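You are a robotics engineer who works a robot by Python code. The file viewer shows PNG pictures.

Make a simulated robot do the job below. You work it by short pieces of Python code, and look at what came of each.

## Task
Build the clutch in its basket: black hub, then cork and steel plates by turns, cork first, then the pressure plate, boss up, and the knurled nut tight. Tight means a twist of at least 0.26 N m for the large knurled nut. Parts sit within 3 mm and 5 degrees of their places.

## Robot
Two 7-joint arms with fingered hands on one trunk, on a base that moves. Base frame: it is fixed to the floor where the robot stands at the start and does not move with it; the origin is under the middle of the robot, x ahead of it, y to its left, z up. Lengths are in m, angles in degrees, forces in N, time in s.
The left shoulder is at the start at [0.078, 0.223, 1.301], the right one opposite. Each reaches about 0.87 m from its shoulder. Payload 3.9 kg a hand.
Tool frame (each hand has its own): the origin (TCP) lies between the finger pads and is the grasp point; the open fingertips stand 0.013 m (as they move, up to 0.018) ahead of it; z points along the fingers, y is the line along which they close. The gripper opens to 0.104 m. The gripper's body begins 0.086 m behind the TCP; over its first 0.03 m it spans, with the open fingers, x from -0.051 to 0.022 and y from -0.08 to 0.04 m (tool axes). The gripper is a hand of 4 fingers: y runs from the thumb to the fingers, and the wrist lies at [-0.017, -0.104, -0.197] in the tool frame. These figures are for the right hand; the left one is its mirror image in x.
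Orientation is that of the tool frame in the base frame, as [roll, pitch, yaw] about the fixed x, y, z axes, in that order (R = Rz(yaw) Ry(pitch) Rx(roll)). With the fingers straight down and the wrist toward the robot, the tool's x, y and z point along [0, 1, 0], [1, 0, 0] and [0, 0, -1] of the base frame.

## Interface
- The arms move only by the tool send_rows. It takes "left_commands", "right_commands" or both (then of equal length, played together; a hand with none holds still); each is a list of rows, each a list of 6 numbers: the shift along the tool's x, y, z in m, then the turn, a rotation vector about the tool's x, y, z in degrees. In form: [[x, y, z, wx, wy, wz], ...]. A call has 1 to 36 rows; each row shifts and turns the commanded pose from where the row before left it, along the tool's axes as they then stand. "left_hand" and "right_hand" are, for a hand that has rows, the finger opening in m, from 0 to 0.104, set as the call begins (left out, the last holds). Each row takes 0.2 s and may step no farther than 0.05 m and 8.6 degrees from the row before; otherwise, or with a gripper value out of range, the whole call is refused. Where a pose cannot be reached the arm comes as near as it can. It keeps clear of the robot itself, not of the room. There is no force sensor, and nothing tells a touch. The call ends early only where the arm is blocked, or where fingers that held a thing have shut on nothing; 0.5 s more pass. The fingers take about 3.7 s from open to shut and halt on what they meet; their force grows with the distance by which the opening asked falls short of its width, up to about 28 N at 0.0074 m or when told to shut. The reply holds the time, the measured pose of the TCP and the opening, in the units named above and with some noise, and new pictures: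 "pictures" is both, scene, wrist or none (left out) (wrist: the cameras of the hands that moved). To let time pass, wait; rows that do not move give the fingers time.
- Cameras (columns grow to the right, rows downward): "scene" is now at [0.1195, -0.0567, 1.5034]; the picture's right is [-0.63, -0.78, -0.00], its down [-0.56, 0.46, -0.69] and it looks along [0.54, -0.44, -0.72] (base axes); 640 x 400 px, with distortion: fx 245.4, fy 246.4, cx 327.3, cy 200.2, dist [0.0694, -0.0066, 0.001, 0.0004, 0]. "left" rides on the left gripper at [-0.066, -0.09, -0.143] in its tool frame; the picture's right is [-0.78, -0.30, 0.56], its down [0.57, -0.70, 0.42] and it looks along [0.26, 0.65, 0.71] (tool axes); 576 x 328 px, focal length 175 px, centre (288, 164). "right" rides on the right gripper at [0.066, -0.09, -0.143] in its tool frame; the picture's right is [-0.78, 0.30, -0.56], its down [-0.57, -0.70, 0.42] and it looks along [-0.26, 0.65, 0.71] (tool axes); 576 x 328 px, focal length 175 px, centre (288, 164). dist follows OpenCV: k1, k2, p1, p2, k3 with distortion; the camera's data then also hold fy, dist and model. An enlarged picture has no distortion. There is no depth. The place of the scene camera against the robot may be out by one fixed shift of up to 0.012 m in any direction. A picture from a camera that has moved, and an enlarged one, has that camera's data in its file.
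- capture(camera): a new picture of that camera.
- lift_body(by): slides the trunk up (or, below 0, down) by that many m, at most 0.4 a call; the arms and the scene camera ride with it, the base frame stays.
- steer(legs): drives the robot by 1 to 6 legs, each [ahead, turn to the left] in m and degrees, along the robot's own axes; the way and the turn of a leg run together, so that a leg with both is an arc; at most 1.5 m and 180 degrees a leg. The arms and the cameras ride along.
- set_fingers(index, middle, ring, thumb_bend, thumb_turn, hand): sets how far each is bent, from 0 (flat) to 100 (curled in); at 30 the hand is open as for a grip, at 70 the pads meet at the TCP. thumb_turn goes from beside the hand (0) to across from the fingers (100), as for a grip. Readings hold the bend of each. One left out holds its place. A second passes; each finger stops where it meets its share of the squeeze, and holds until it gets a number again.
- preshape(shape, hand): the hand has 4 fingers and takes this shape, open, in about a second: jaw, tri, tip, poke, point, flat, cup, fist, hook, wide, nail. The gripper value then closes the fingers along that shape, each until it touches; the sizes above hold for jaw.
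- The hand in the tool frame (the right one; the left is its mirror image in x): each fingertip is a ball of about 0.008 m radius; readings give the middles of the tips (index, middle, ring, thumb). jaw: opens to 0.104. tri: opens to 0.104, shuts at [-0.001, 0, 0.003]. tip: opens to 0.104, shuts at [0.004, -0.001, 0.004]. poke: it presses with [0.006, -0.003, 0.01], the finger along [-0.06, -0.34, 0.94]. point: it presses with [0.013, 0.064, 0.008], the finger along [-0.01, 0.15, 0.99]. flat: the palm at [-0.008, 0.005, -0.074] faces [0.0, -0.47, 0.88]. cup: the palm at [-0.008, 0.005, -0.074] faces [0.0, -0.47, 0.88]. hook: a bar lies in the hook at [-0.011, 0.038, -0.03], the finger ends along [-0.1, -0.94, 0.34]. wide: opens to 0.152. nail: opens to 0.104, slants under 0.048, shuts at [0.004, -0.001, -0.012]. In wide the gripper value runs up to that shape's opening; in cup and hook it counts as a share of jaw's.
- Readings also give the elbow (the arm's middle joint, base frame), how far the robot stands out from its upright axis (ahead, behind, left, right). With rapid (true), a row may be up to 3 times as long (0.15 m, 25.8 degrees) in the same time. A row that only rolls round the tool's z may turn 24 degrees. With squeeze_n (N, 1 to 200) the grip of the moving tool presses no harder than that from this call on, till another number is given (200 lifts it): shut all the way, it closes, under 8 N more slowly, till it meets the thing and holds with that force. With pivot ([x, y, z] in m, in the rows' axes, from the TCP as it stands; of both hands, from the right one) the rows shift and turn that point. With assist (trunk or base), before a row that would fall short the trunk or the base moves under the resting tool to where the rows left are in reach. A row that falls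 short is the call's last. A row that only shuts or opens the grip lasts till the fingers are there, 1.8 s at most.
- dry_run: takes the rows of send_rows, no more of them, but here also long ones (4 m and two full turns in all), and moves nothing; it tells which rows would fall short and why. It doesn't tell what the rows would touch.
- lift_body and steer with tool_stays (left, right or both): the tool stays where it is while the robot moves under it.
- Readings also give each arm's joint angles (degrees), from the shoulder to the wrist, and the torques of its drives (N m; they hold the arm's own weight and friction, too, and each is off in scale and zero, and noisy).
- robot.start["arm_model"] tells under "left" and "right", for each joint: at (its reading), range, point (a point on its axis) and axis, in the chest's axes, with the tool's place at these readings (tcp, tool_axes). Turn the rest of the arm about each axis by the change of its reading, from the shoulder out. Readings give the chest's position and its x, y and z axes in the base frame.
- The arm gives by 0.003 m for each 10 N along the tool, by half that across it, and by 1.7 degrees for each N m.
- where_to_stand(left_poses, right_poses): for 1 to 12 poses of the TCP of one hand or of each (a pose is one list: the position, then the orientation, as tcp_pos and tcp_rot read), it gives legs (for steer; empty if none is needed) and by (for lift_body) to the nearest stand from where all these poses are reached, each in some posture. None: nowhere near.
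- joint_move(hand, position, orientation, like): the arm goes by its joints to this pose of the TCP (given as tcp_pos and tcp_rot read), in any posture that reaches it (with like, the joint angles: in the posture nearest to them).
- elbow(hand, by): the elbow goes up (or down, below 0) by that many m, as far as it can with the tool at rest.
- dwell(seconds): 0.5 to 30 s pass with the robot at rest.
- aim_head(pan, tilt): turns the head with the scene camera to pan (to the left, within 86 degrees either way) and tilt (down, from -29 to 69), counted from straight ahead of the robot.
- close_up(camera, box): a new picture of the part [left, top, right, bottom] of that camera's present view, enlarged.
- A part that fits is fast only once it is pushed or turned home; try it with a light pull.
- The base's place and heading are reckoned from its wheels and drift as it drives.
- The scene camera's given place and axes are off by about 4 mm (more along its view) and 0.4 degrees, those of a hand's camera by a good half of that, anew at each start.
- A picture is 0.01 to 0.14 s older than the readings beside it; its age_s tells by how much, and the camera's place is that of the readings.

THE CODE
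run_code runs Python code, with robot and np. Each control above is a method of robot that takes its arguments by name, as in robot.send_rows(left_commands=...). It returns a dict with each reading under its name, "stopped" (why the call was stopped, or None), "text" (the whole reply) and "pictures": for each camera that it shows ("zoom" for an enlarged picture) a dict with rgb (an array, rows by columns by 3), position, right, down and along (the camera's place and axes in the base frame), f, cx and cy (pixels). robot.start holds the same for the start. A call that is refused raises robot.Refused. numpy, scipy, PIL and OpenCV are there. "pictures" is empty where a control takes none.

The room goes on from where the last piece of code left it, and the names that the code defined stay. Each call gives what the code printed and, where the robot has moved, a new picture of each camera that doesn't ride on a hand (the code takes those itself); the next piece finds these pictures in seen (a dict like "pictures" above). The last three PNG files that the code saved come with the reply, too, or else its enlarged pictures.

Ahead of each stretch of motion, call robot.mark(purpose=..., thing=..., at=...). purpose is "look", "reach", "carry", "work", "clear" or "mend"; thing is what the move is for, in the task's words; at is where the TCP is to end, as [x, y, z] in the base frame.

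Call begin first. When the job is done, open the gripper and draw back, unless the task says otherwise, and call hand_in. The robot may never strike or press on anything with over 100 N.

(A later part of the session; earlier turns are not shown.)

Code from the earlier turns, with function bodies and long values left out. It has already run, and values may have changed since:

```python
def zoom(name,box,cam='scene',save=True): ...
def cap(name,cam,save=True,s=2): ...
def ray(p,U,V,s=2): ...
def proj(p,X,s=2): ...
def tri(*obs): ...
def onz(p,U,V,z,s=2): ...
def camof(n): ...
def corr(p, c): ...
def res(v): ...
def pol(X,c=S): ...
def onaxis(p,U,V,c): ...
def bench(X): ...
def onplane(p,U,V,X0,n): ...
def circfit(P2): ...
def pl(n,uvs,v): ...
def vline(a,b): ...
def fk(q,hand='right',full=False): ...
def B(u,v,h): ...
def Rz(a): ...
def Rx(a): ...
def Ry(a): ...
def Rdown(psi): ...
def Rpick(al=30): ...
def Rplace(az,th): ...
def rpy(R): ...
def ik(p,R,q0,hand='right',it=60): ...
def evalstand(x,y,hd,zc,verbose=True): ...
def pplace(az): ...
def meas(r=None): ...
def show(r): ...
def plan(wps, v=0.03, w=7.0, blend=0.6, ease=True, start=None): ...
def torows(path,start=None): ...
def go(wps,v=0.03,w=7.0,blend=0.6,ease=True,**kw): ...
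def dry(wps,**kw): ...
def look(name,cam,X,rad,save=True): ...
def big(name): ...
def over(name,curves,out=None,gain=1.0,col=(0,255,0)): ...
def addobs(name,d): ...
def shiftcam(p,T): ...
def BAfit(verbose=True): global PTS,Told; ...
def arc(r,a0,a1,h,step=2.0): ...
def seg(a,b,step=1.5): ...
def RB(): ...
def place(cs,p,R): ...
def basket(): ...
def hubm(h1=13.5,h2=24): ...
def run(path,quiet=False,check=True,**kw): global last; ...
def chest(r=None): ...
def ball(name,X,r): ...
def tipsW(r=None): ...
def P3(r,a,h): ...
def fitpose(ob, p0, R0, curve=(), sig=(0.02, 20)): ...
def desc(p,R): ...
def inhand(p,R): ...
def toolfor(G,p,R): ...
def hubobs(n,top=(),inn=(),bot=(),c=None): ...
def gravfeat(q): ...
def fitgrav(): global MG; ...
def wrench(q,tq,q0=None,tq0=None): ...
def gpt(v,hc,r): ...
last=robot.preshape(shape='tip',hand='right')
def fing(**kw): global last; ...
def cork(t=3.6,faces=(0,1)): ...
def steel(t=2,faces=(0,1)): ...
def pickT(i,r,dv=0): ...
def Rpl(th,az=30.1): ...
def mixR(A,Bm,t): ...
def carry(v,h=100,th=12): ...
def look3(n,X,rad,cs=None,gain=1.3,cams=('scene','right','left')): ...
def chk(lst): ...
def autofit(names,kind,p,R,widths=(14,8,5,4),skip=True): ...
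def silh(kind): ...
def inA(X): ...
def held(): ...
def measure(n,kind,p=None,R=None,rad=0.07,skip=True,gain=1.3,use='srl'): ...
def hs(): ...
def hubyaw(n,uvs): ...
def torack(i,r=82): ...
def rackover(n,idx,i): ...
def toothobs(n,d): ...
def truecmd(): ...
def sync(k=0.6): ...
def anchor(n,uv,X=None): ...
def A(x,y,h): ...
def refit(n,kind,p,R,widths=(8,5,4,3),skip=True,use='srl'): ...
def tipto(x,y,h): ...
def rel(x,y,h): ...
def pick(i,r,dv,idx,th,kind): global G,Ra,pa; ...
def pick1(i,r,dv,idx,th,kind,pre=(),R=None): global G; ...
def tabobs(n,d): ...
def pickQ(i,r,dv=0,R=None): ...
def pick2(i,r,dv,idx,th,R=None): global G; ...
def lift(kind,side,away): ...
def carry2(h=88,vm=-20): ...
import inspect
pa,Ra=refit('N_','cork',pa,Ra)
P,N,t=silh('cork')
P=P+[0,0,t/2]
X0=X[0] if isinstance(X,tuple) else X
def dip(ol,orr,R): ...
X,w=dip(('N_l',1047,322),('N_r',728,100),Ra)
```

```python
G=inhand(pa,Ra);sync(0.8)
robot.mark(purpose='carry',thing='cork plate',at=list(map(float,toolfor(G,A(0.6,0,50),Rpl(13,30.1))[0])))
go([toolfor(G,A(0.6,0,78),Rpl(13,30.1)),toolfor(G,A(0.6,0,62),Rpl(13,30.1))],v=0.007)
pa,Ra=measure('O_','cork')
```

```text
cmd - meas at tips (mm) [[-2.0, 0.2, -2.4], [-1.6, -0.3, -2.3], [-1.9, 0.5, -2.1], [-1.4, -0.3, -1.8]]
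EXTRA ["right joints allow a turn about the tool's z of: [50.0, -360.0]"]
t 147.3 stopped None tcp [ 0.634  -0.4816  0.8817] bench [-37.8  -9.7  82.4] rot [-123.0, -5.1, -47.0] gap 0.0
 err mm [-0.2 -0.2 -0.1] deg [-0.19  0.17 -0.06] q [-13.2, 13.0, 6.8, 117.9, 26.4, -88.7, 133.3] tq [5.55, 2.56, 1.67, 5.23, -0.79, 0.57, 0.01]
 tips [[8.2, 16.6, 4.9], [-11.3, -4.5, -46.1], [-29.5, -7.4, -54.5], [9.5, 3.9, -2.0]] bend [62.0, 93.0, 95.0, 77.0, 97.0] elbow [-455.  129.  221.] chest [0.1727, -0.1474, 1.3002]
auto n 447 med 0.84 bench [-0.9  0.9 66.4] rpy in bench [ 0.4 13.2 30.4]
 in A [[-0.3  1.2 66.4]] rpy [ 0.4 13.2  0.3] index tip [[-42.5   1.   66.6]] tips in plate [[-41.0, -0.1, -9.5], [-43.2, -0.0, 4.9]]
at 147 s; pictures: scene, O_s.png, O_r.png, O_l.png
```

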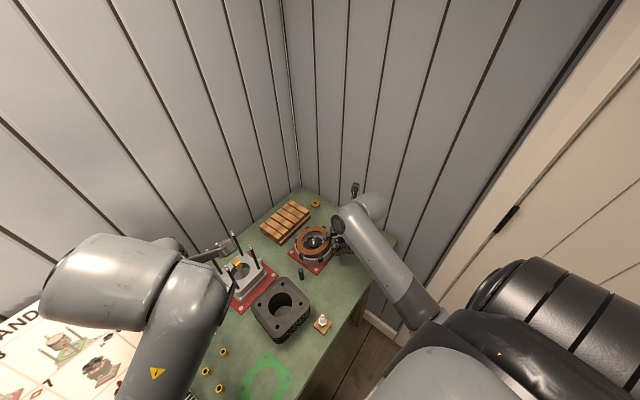

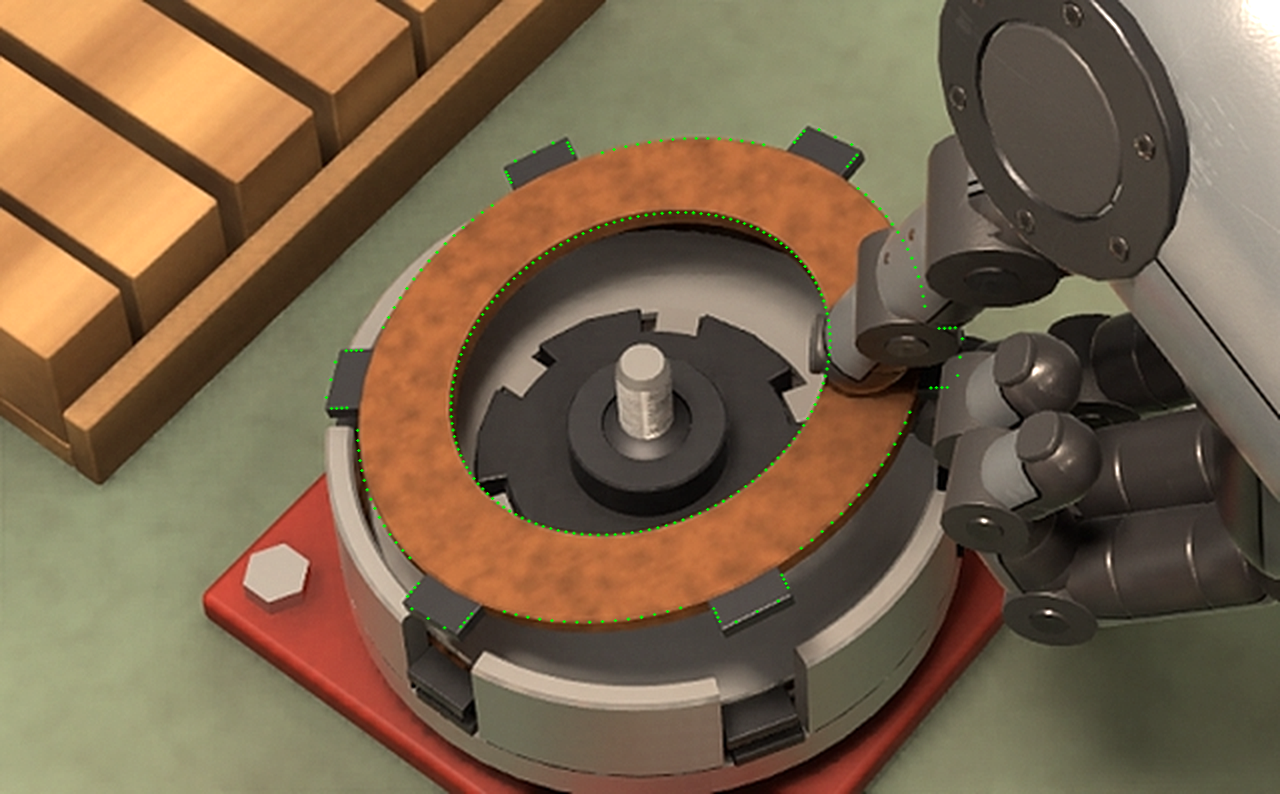

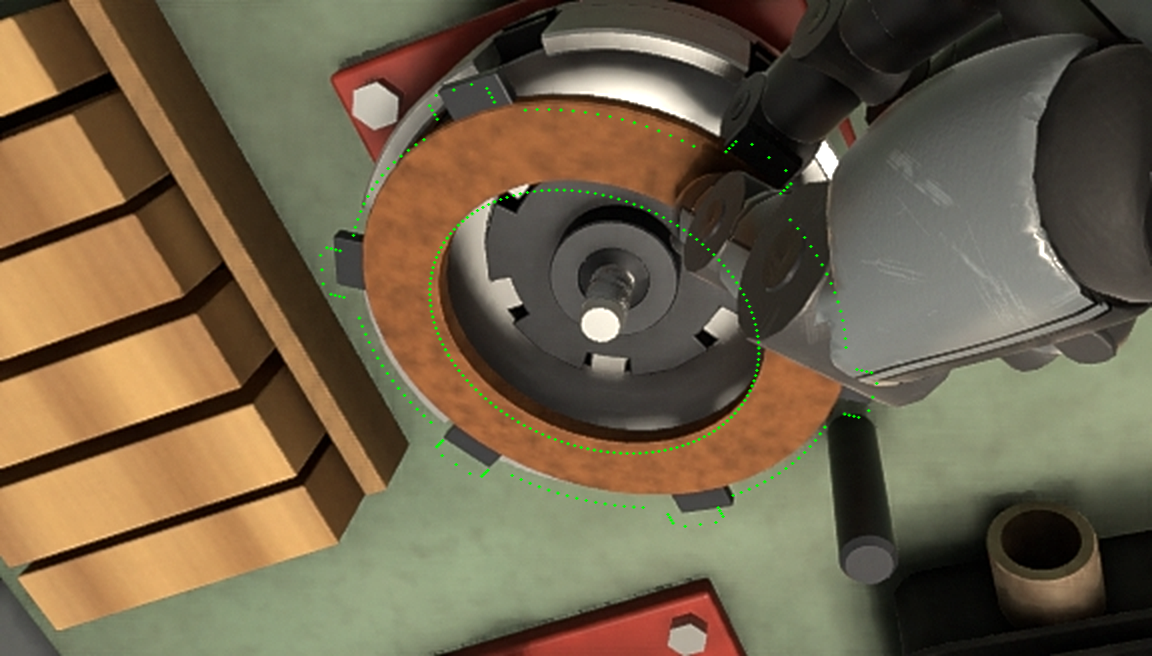

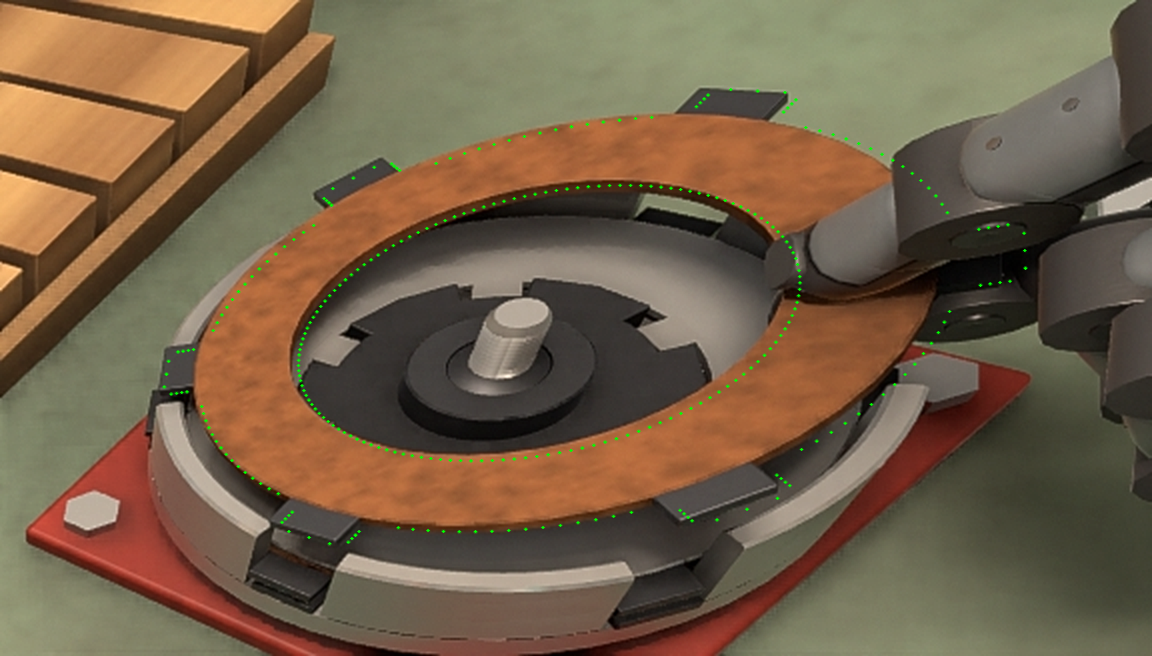

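```python
anchor('O_s',(642,362));anchor('O_r',(600.5,324));anchor('O_l',(521,314))
pa,Ra=refit('O_','cork',*held(),widths=(10,8,5,4,3))
P,N,t=silh('cork');P=P+[0,0,t/2]
for c in 'srl': over('O_'+c,place([P],pa,Ra),gain=1.3)
X,w=dip(('O_l',972,321),('O_r',741,106),Ra);print(inA(X).round(1),w,((X-pa)@Ra*1000).round(1))
```

```text
O_s shift [ 0.1  0.7 -0.4]
O_r shift [ 1.8 -2.   0.6]
O_l shift [-0.7  1.2 -0.8]
auto n 621 med 0.75 bench [ 0.2  0.1 63.4] rpy in bench [-0.  13.1 30.4]
 in A [[ 0.3 -0.  63.4]] rpy [-0.  13.1  0.3] index tip [[-42.5   1.   66.6]] tips in plate [[-42.3, 1.2, -6.6], [-44.5, 1.2, 7.7]]
[[-57.2  -0.1  68.5]] 0.01660410355763282 [-57.2   0.2  -8.1]
at 147 s; pictures: O_s.png, O_r.png, O_l.png
```

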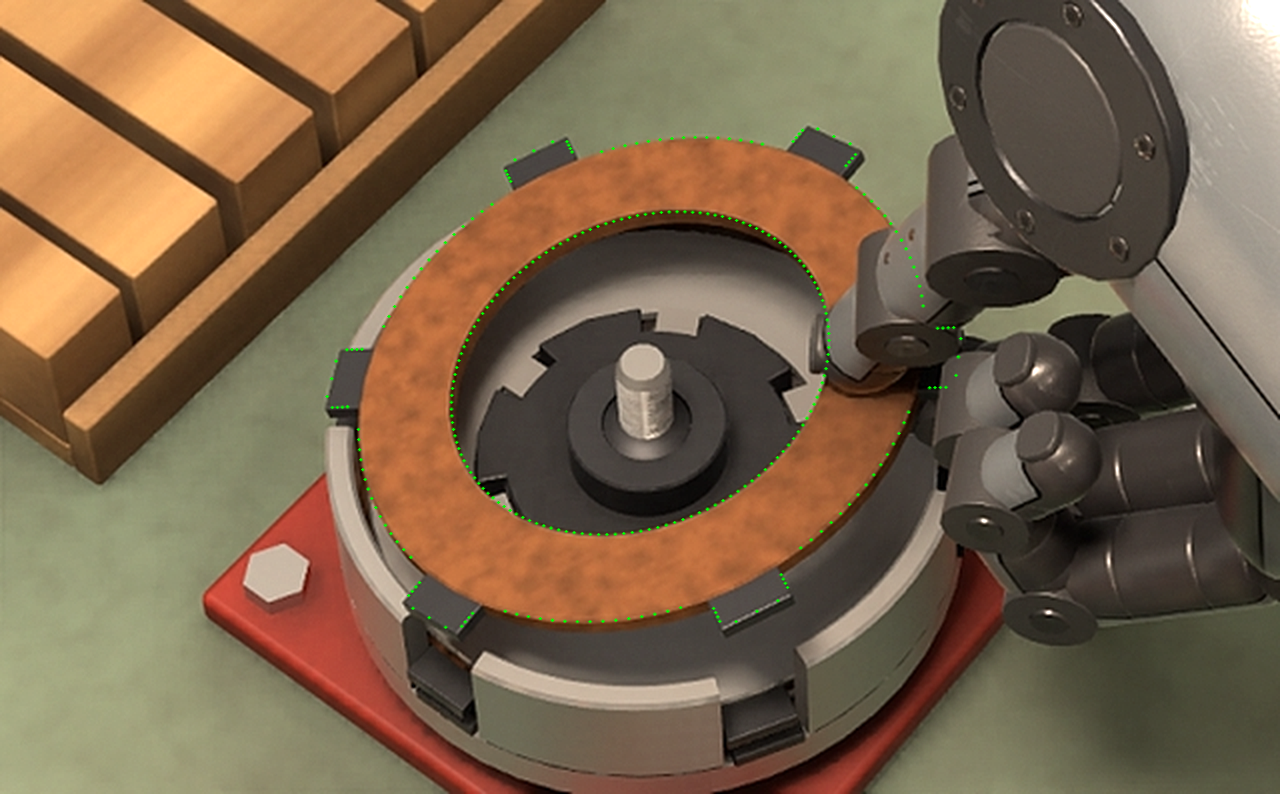

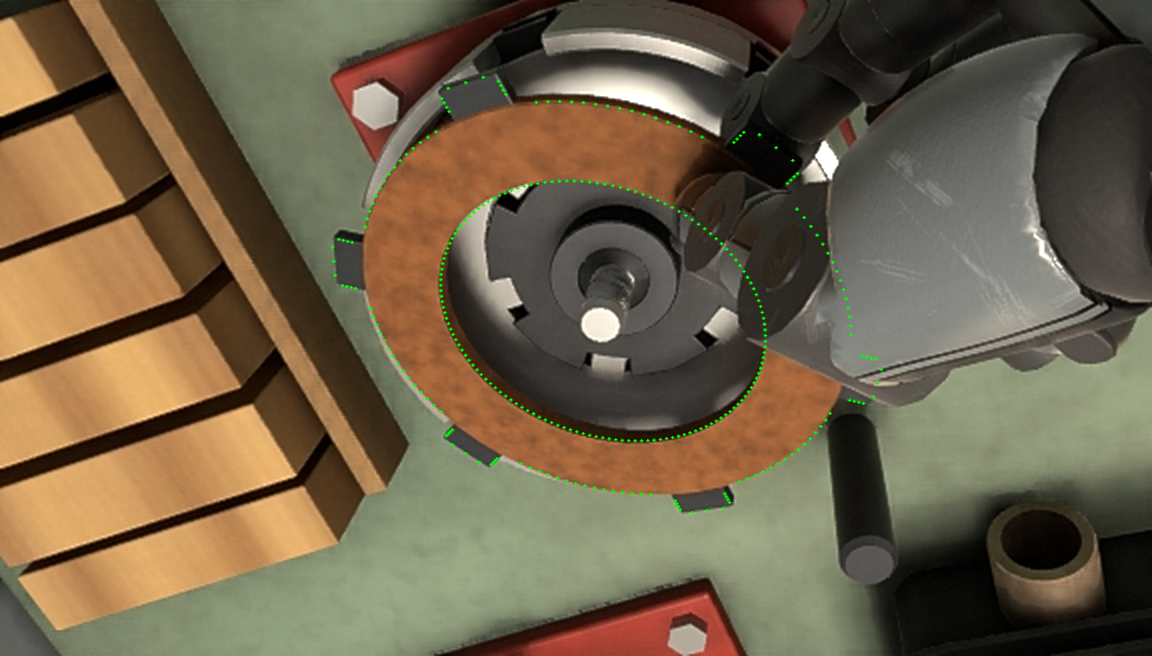

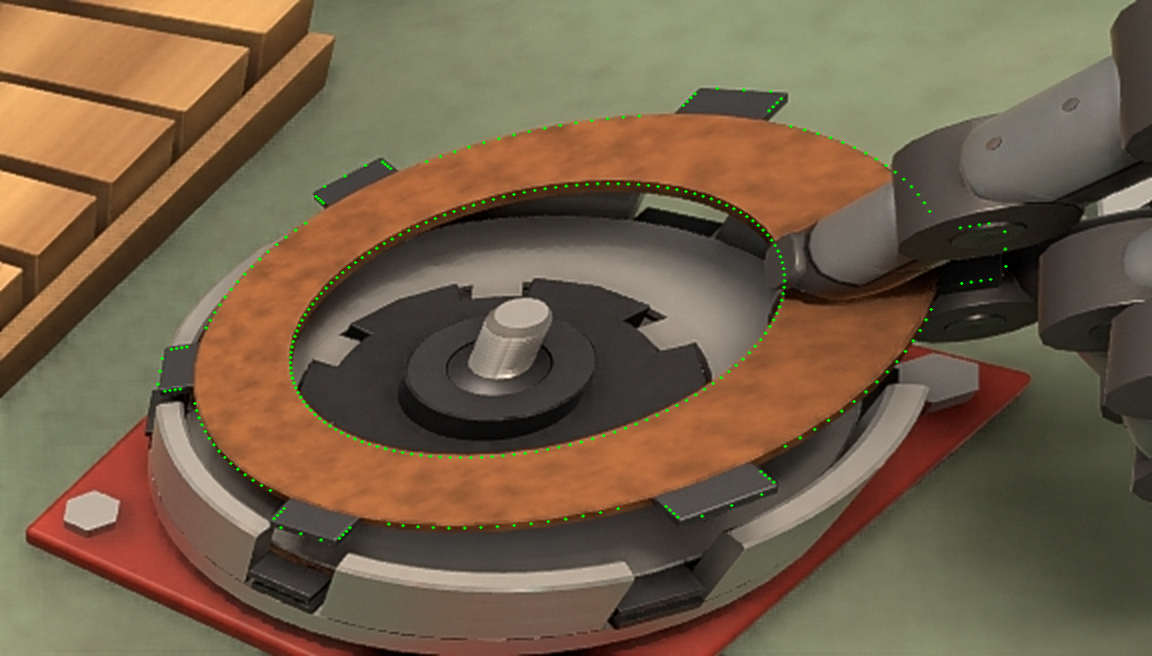

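```python
G=inhand(pa,Ra);sync(0.5)
go([toolfor(G,A(0.6,0,50),Rpl(12.3,30.1))],v=0.004)
pa,Ra=measure('P_','cork')
```

```text
cmd - meas at tips (mm) [[-0.5, 0.2, -0.3], [0.0, -0.3, -0.2], [-0.3, 0.5, -0.5], [0.2, -0.3, 0.0]]
EXTRA ["right joints allow a turn about the tool's z of: [60.0, -360.0]"]
t 149.0 stopped None tcp [ 0.6329 -0.4804  0.867 ] bench [-38.6  -8.2  67.7] rot [-122.1, -4.8, -47.3] gap 0.0
 err mm [-1.1  1.  -0.8] deg [0.29 0.12 0.06] q [-13.8, 12.1, 6.7, 115.9, 26.3, -85.8, 132.3] tq [6.4, 2.49, 1.84, 5.0, -0.74, 0.66, 0.03]
 tips [[8.2, 16.6, 4.9], [-11.3, -4.5, -46.1], [-29.5, -7.4, -54.5], [9.5, 3.9, -2.0]] bend [62.0, 93.0, 95.0, 77.0, 97.0] elbow [-454.  131.  218.] chest [0.1727, -0.1474, 1.3002]
auto n 475 med 1.08 bench [-1.6  2.1 53.3] rpy in bench [ 0.4 12.2 29.7]
 in A [[-0.3  2.6 53.3]] rpy [ 0.4 12.2 -0.4] index tip [[-42.2   2.7  51.7]] tips in plate [[-40.6, -0.2, -10.3], [-42.8, -0.2, 4.0]]
at 149 s; pictures: scene, P_s.png, P_r.png, P_l.png
```

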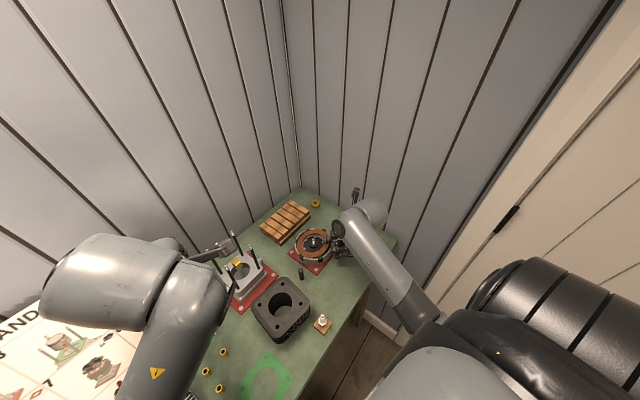

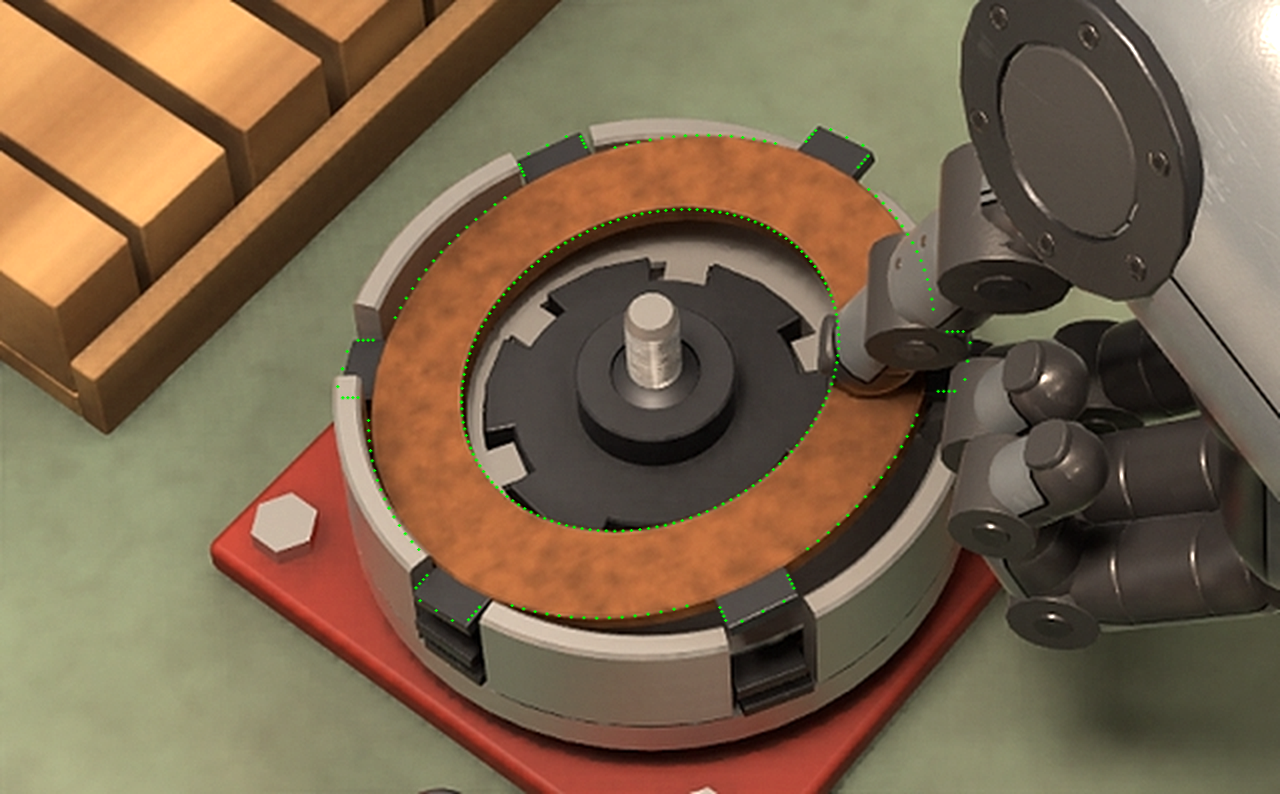

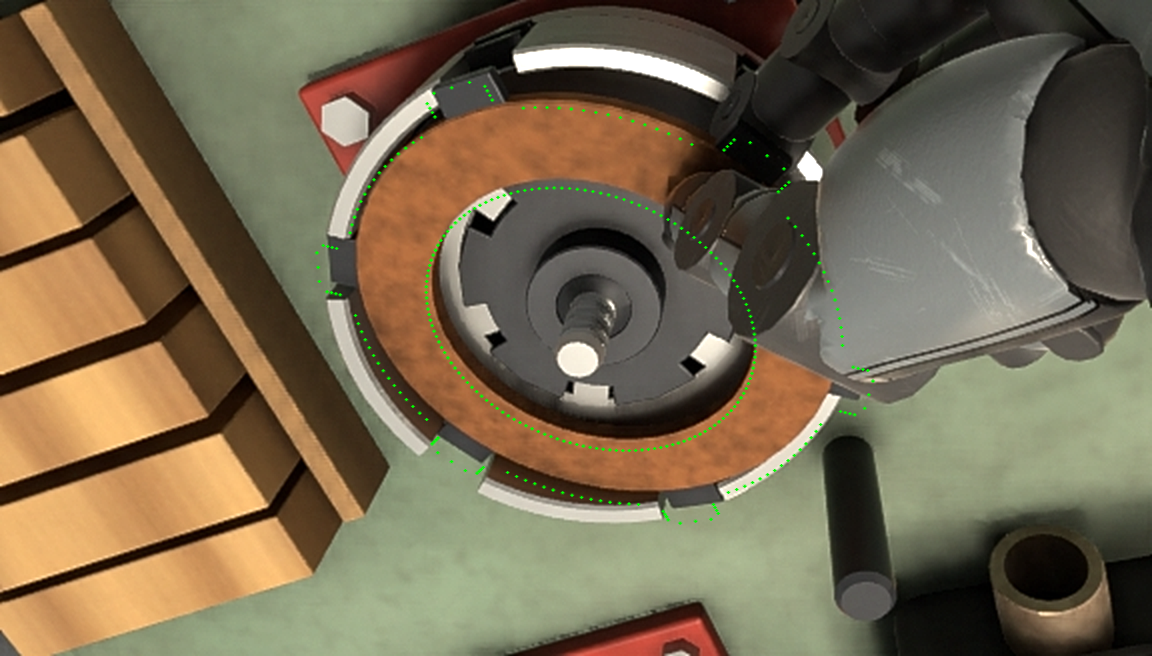

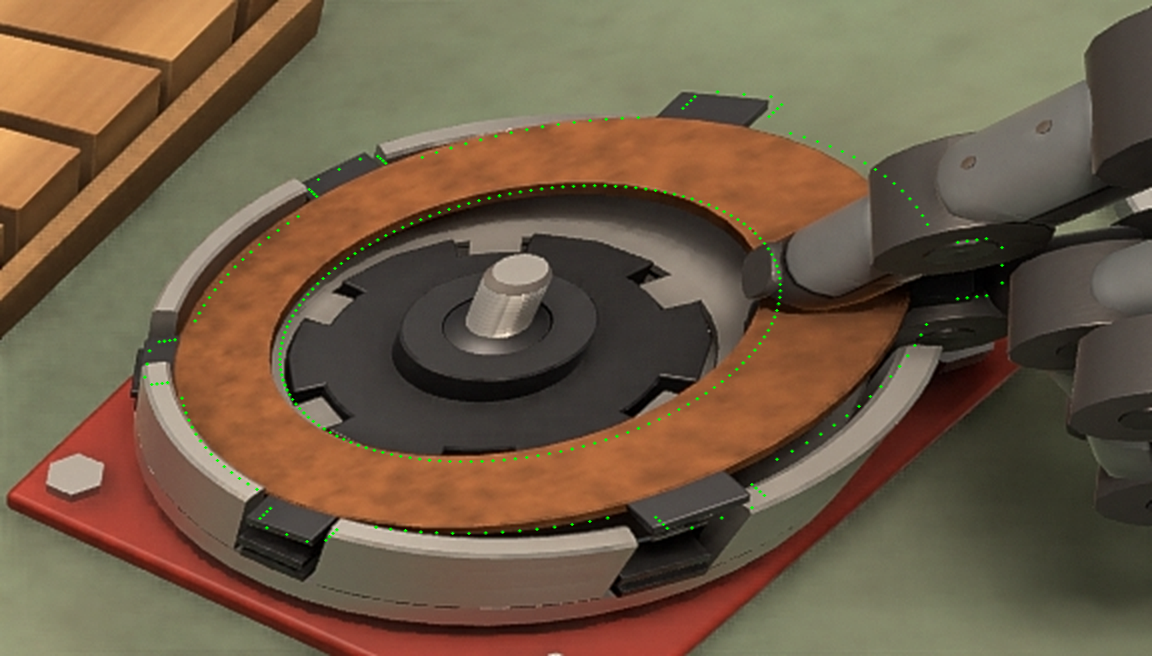

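```python
anchor('P_s',(651,311));anchor('P_r',(575.5,359));anchor('P_l',(521,271))
pa,Ra=refit('P_','cork',*held(),widths=(10,8,5,4,3))
X,w=dip(('P_l',947,331),('P_r',732,105),Ra);print(inA(X).round(1),w,((X-pa)@Ra*1000).round(1))
```

```text
P_s shift [ 0.3  0.7 -0.4]
P_r shift [ 0.7 -1.6  0. ]
P_l shift [-0.6  1.2 -0.8]
auto n 563 med 0.86 bench [ 0.   0.9 49. ] rpy in bench [ 0.1 12.2 29.8]
 in A [[ 0.5  0.8 49. ]] rpy [ 0.1 12.2 -0.3] index tip [[-42.2   2.7  51.7]] tips in plate [[-42.3, 1.7, -6.4], [-44.5, 1.6, 8.0]]
[[-57.3   1.   53.3]] 0.015652355153270098 [-57.4  -0.   -8. ]
at 149 s; pictures: none, as the robot has not moved
```

```python
robot.mark(purpose='clear',thing='cork plate',at=list(map(float,rel(-30,-1,-5)[0])))
fing(index=61,thumb_bend=68.5)
go([rel(-2,-1,-5)+(0.003,),rel(-30,-1,-5)],v=0.005)
pa,Ra=measure('Q_','cork',A(0,0,37.2),Rpl(0),skip=False)
```

```text
t 150.2 stopped None tcp [ 0.6331 -0.4804  0.8673] bench [-38.4  -8.3  68. ] rot [-122.0, -4.9, -47.3] gap 0.0145
 err mm [-0.9  1.  -0.5] deg [ 0.28 -0.02  0.07] q [-13.8, 12.1, 6.7, 115.9, 26.3, -85.8, 132.3] tq [5.98, 2.32, 1.68, 4.77, -0.73, 0.4, 0.01]
 tips [[8.2, 16.6, 4.9], [-11.3, -4.5, -46.1], [-29.5, -7.4, -54.5], [8.1, -12.8, 3.1]] bend [62.0, 93.0, 95.0, 68.0, 96.0] elbow [-454.  131.  218.] chest [0.1727, -0.1473, 1.3002]
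EXTRA ["right joints allow a turn about the tool's z of: [60.0, -360.0]"]
t 152.7 stopped None tcp [ 0.6119 -0.5024  0.8641] bench [-63.9 -25.1  64.8] rot [-122.0, -4.9, -47.3] gap 0.0158
 err mm [-0.8  0.1  1.3] deg [ 0.28 -0.02  0.07] q [-16.9, 12.6, 9.8, 116.8, 28.9, -85.2, 129.1] tq [5.1, 2.34, 1.79, 4.77, -0.68, 0.35, 0.03]
 tips [[8.3, 19.9, 5.6], [-11.3, -4.5, -46.1], [-29.5, -7.4, -54.5], [7.4, -11.7, 2.9]] bend [61.0, 93.0, 95.0, 68.0, 96.0] elbow [-471.  135.  225.] chest [0.1726, -0.1474, 1.3002]
auto n 556 med 1.37 bench [ 1.2 -0.4 38.3] rpy in bench [ 1.4  2.  29.3]
 in A [[ 0.8 -1.  38.3]] rpy [ 1.4  2.  -0.8] index tip [[-73.7   0.4  45.7]] tips in plate [[-74.7, 0.5, 4.7], [-61.3, 4.7, 33.2]]
at 153 s; pictures: scene, Q_s.png, Q_r.png, Q_l.png
```

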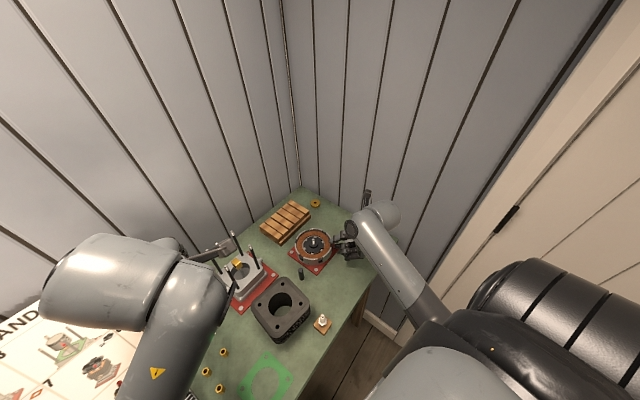

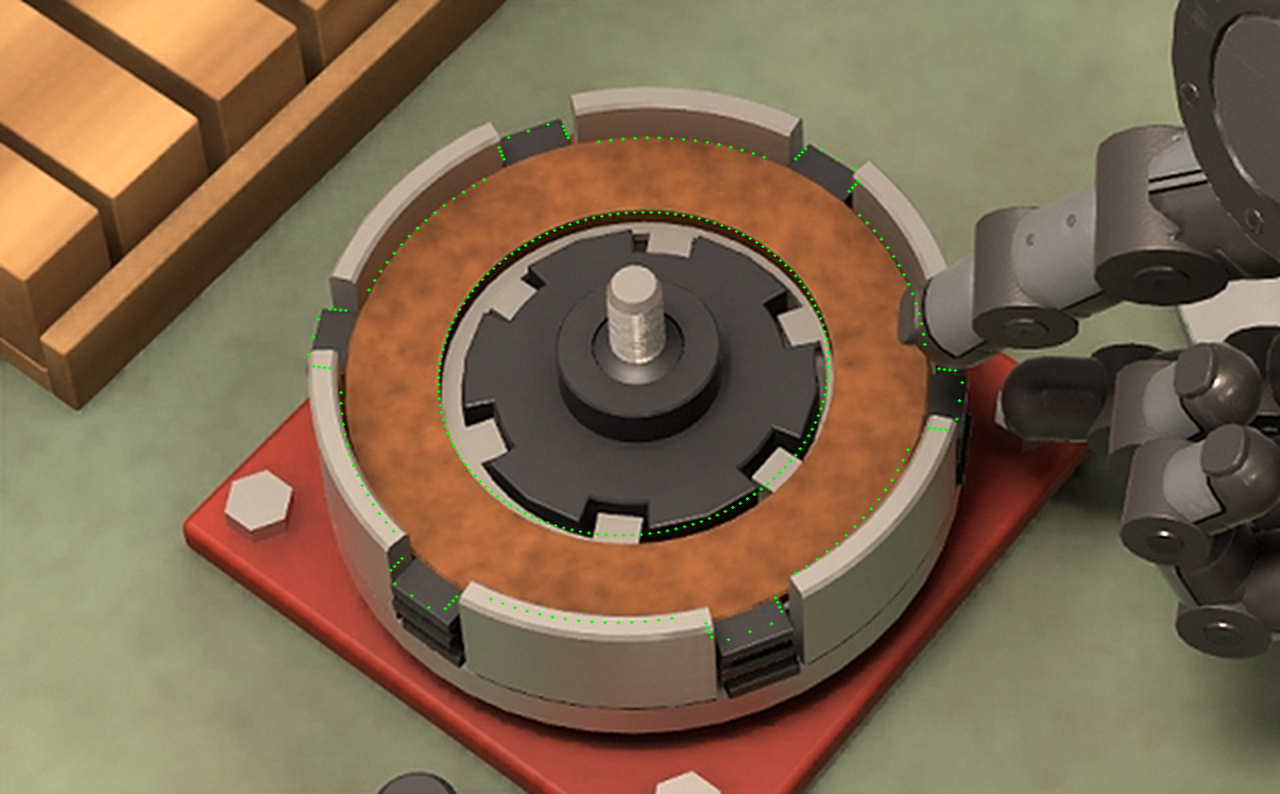

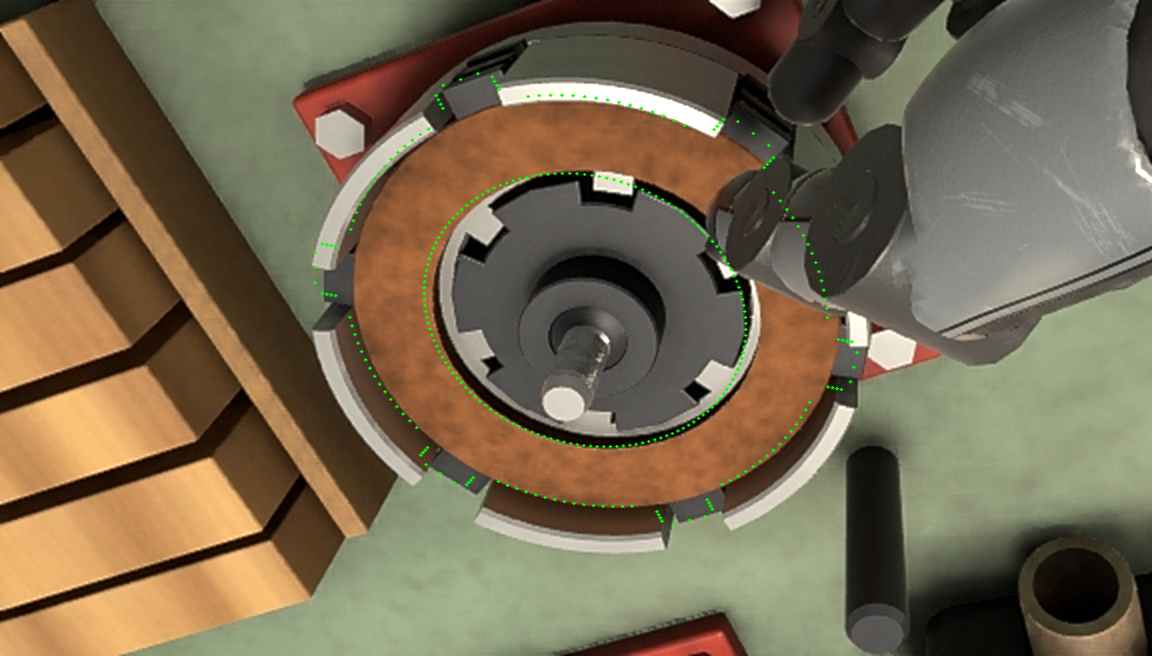

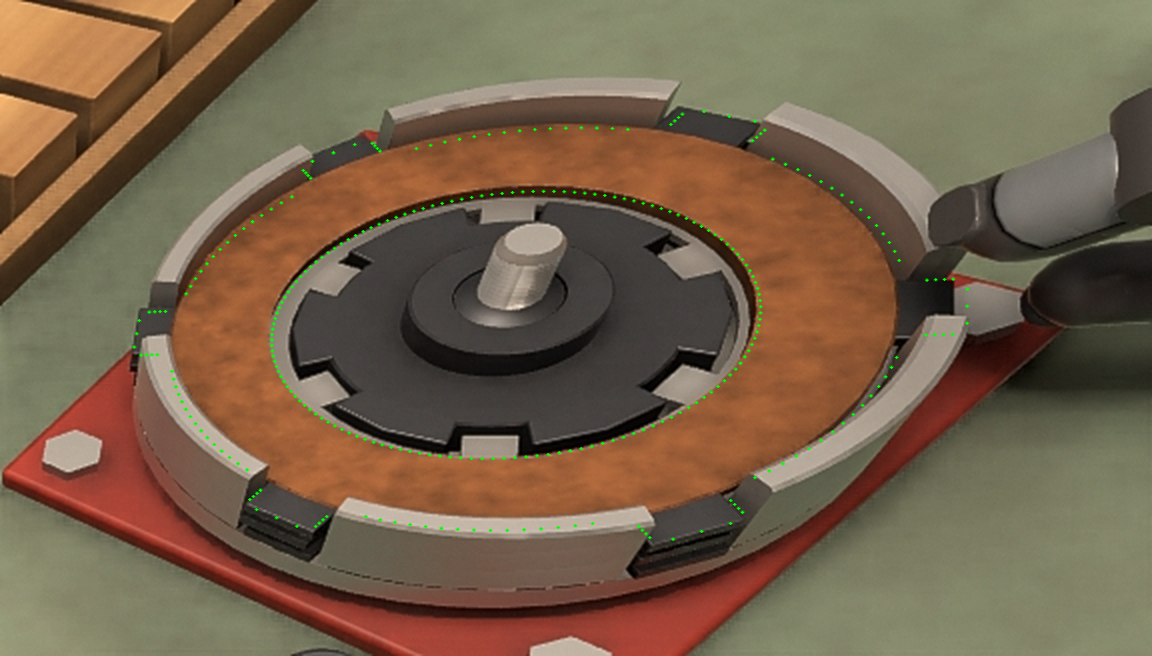

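```python
anchor('Q_s',(634,283));anchor('Q_r',(564,403));anchor('Q_l',(534,240))
pa,Ra=refit('Q_','cork',A(0,0,37.2),Rpl(0),widths=(10,8,5,4,3),skip=False)
print(PTS['pp'],bench(PTS['pp']),PTS['nut'],bench(PTS['nut']))
look3('R_',PTS['nut'],0.035,cams=('scene','left'))
print(last['text'])
```

```text
Q_s shift [ 0.4  0.8 -0.5]
Q_r shift [ 0.9 -1.1  0.5]
Q_l shift [-0.7  1.2 -0.8]
auto n 679 med 0.99 bench [ 0.6  0.2 37.8] rpy in bench [ 0.8  0.1 30.1]
 in A [[ 0.7 -0.1 37.8]] rpy [0.8 0.1 0. ] index tip [[-73.7   0.4  45.7]] tips in plate [[-74.4, 0.7, 7.7], [-60.0, 4.4, 35.8]]
[ 0.6078 -0.6147  0.8155] [ -92.8011 -133.7122   16.1517] [ 0.8273 -0.5937  0.8158] [ 125.978  -161.7284   16.4867]
t: 152.7
left_tcp_pos: [0.6098, -0.1571, 1.0871]
left_tcp_rot: [179.9, -0.1, 89.6]
left_finger_gap: 0.1036
left_shape: jaw
left_bend: [30.0, 30.0, 30.0, 30.0, 98.0]
left_fingertips: [[-0.0116, 0.0592, 0.0029], [0.0113, 0.0611, 0.0039], [0.035, 0.0602, 0.0002], [-0.0006, -0.0607, 0.0007]]
left_joint angles: [22.6, 5.3, -48.1, 127.3, -10.8, -115.1, 49.5]
left_joint torques: [11.24, -5.47, 2.59, 6.14, -0.84, 0.77, 0.01]
left_elbow: [0.3799, 0.0684, 1.0425]
right_tcp_pos: [0.6119, -0.5024, 0.8641]
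right_tcp_rot: [-122.0, -4.9, -47.3]
right_finger_gap: 0.0158
right_shape: fingers
right_bend: [61.0, 93.0, 95.0, 68.0, 96.0]
right_fingertips: [[0.0083, 0.0199, 0.0056], [-0.0113, -0.0045, -0.0461], [-0.0295, -0.0074, -0.0545], [0.0074, -0.0117, 0.0029]]
right_joint angles: [-16.9, 12.6, 9.8, 116.8, 28.9, -85.2, 129.1]
right_joint torques: [5.1, 2.34, 1.79, 4.77, -0.68, 0.35, 0.03]
right_elbow: [0.1791, -0.4362, 1.0246]
right joints allow a turn about the tool's z of: [60.0, -360.0]
trunk travel left (down, up): [-0.753, 0.187]
robot x, y, heading: [0.1743, -0.1468, -0.6]
stands out: [0.515, 0.235, 0.298, 0.464]
chest position: [0.1726, -0.1474, 1.3002]
chest axes: [[1.0, -0.0081, -0.0001], [0.0081, 1.0, 0.0001], [0.0001, -0.0001, 1.0]]
head pan, tilt: [-39.1, 46.2]
at 153 s; pictures: R_s.png, R_l.png
```

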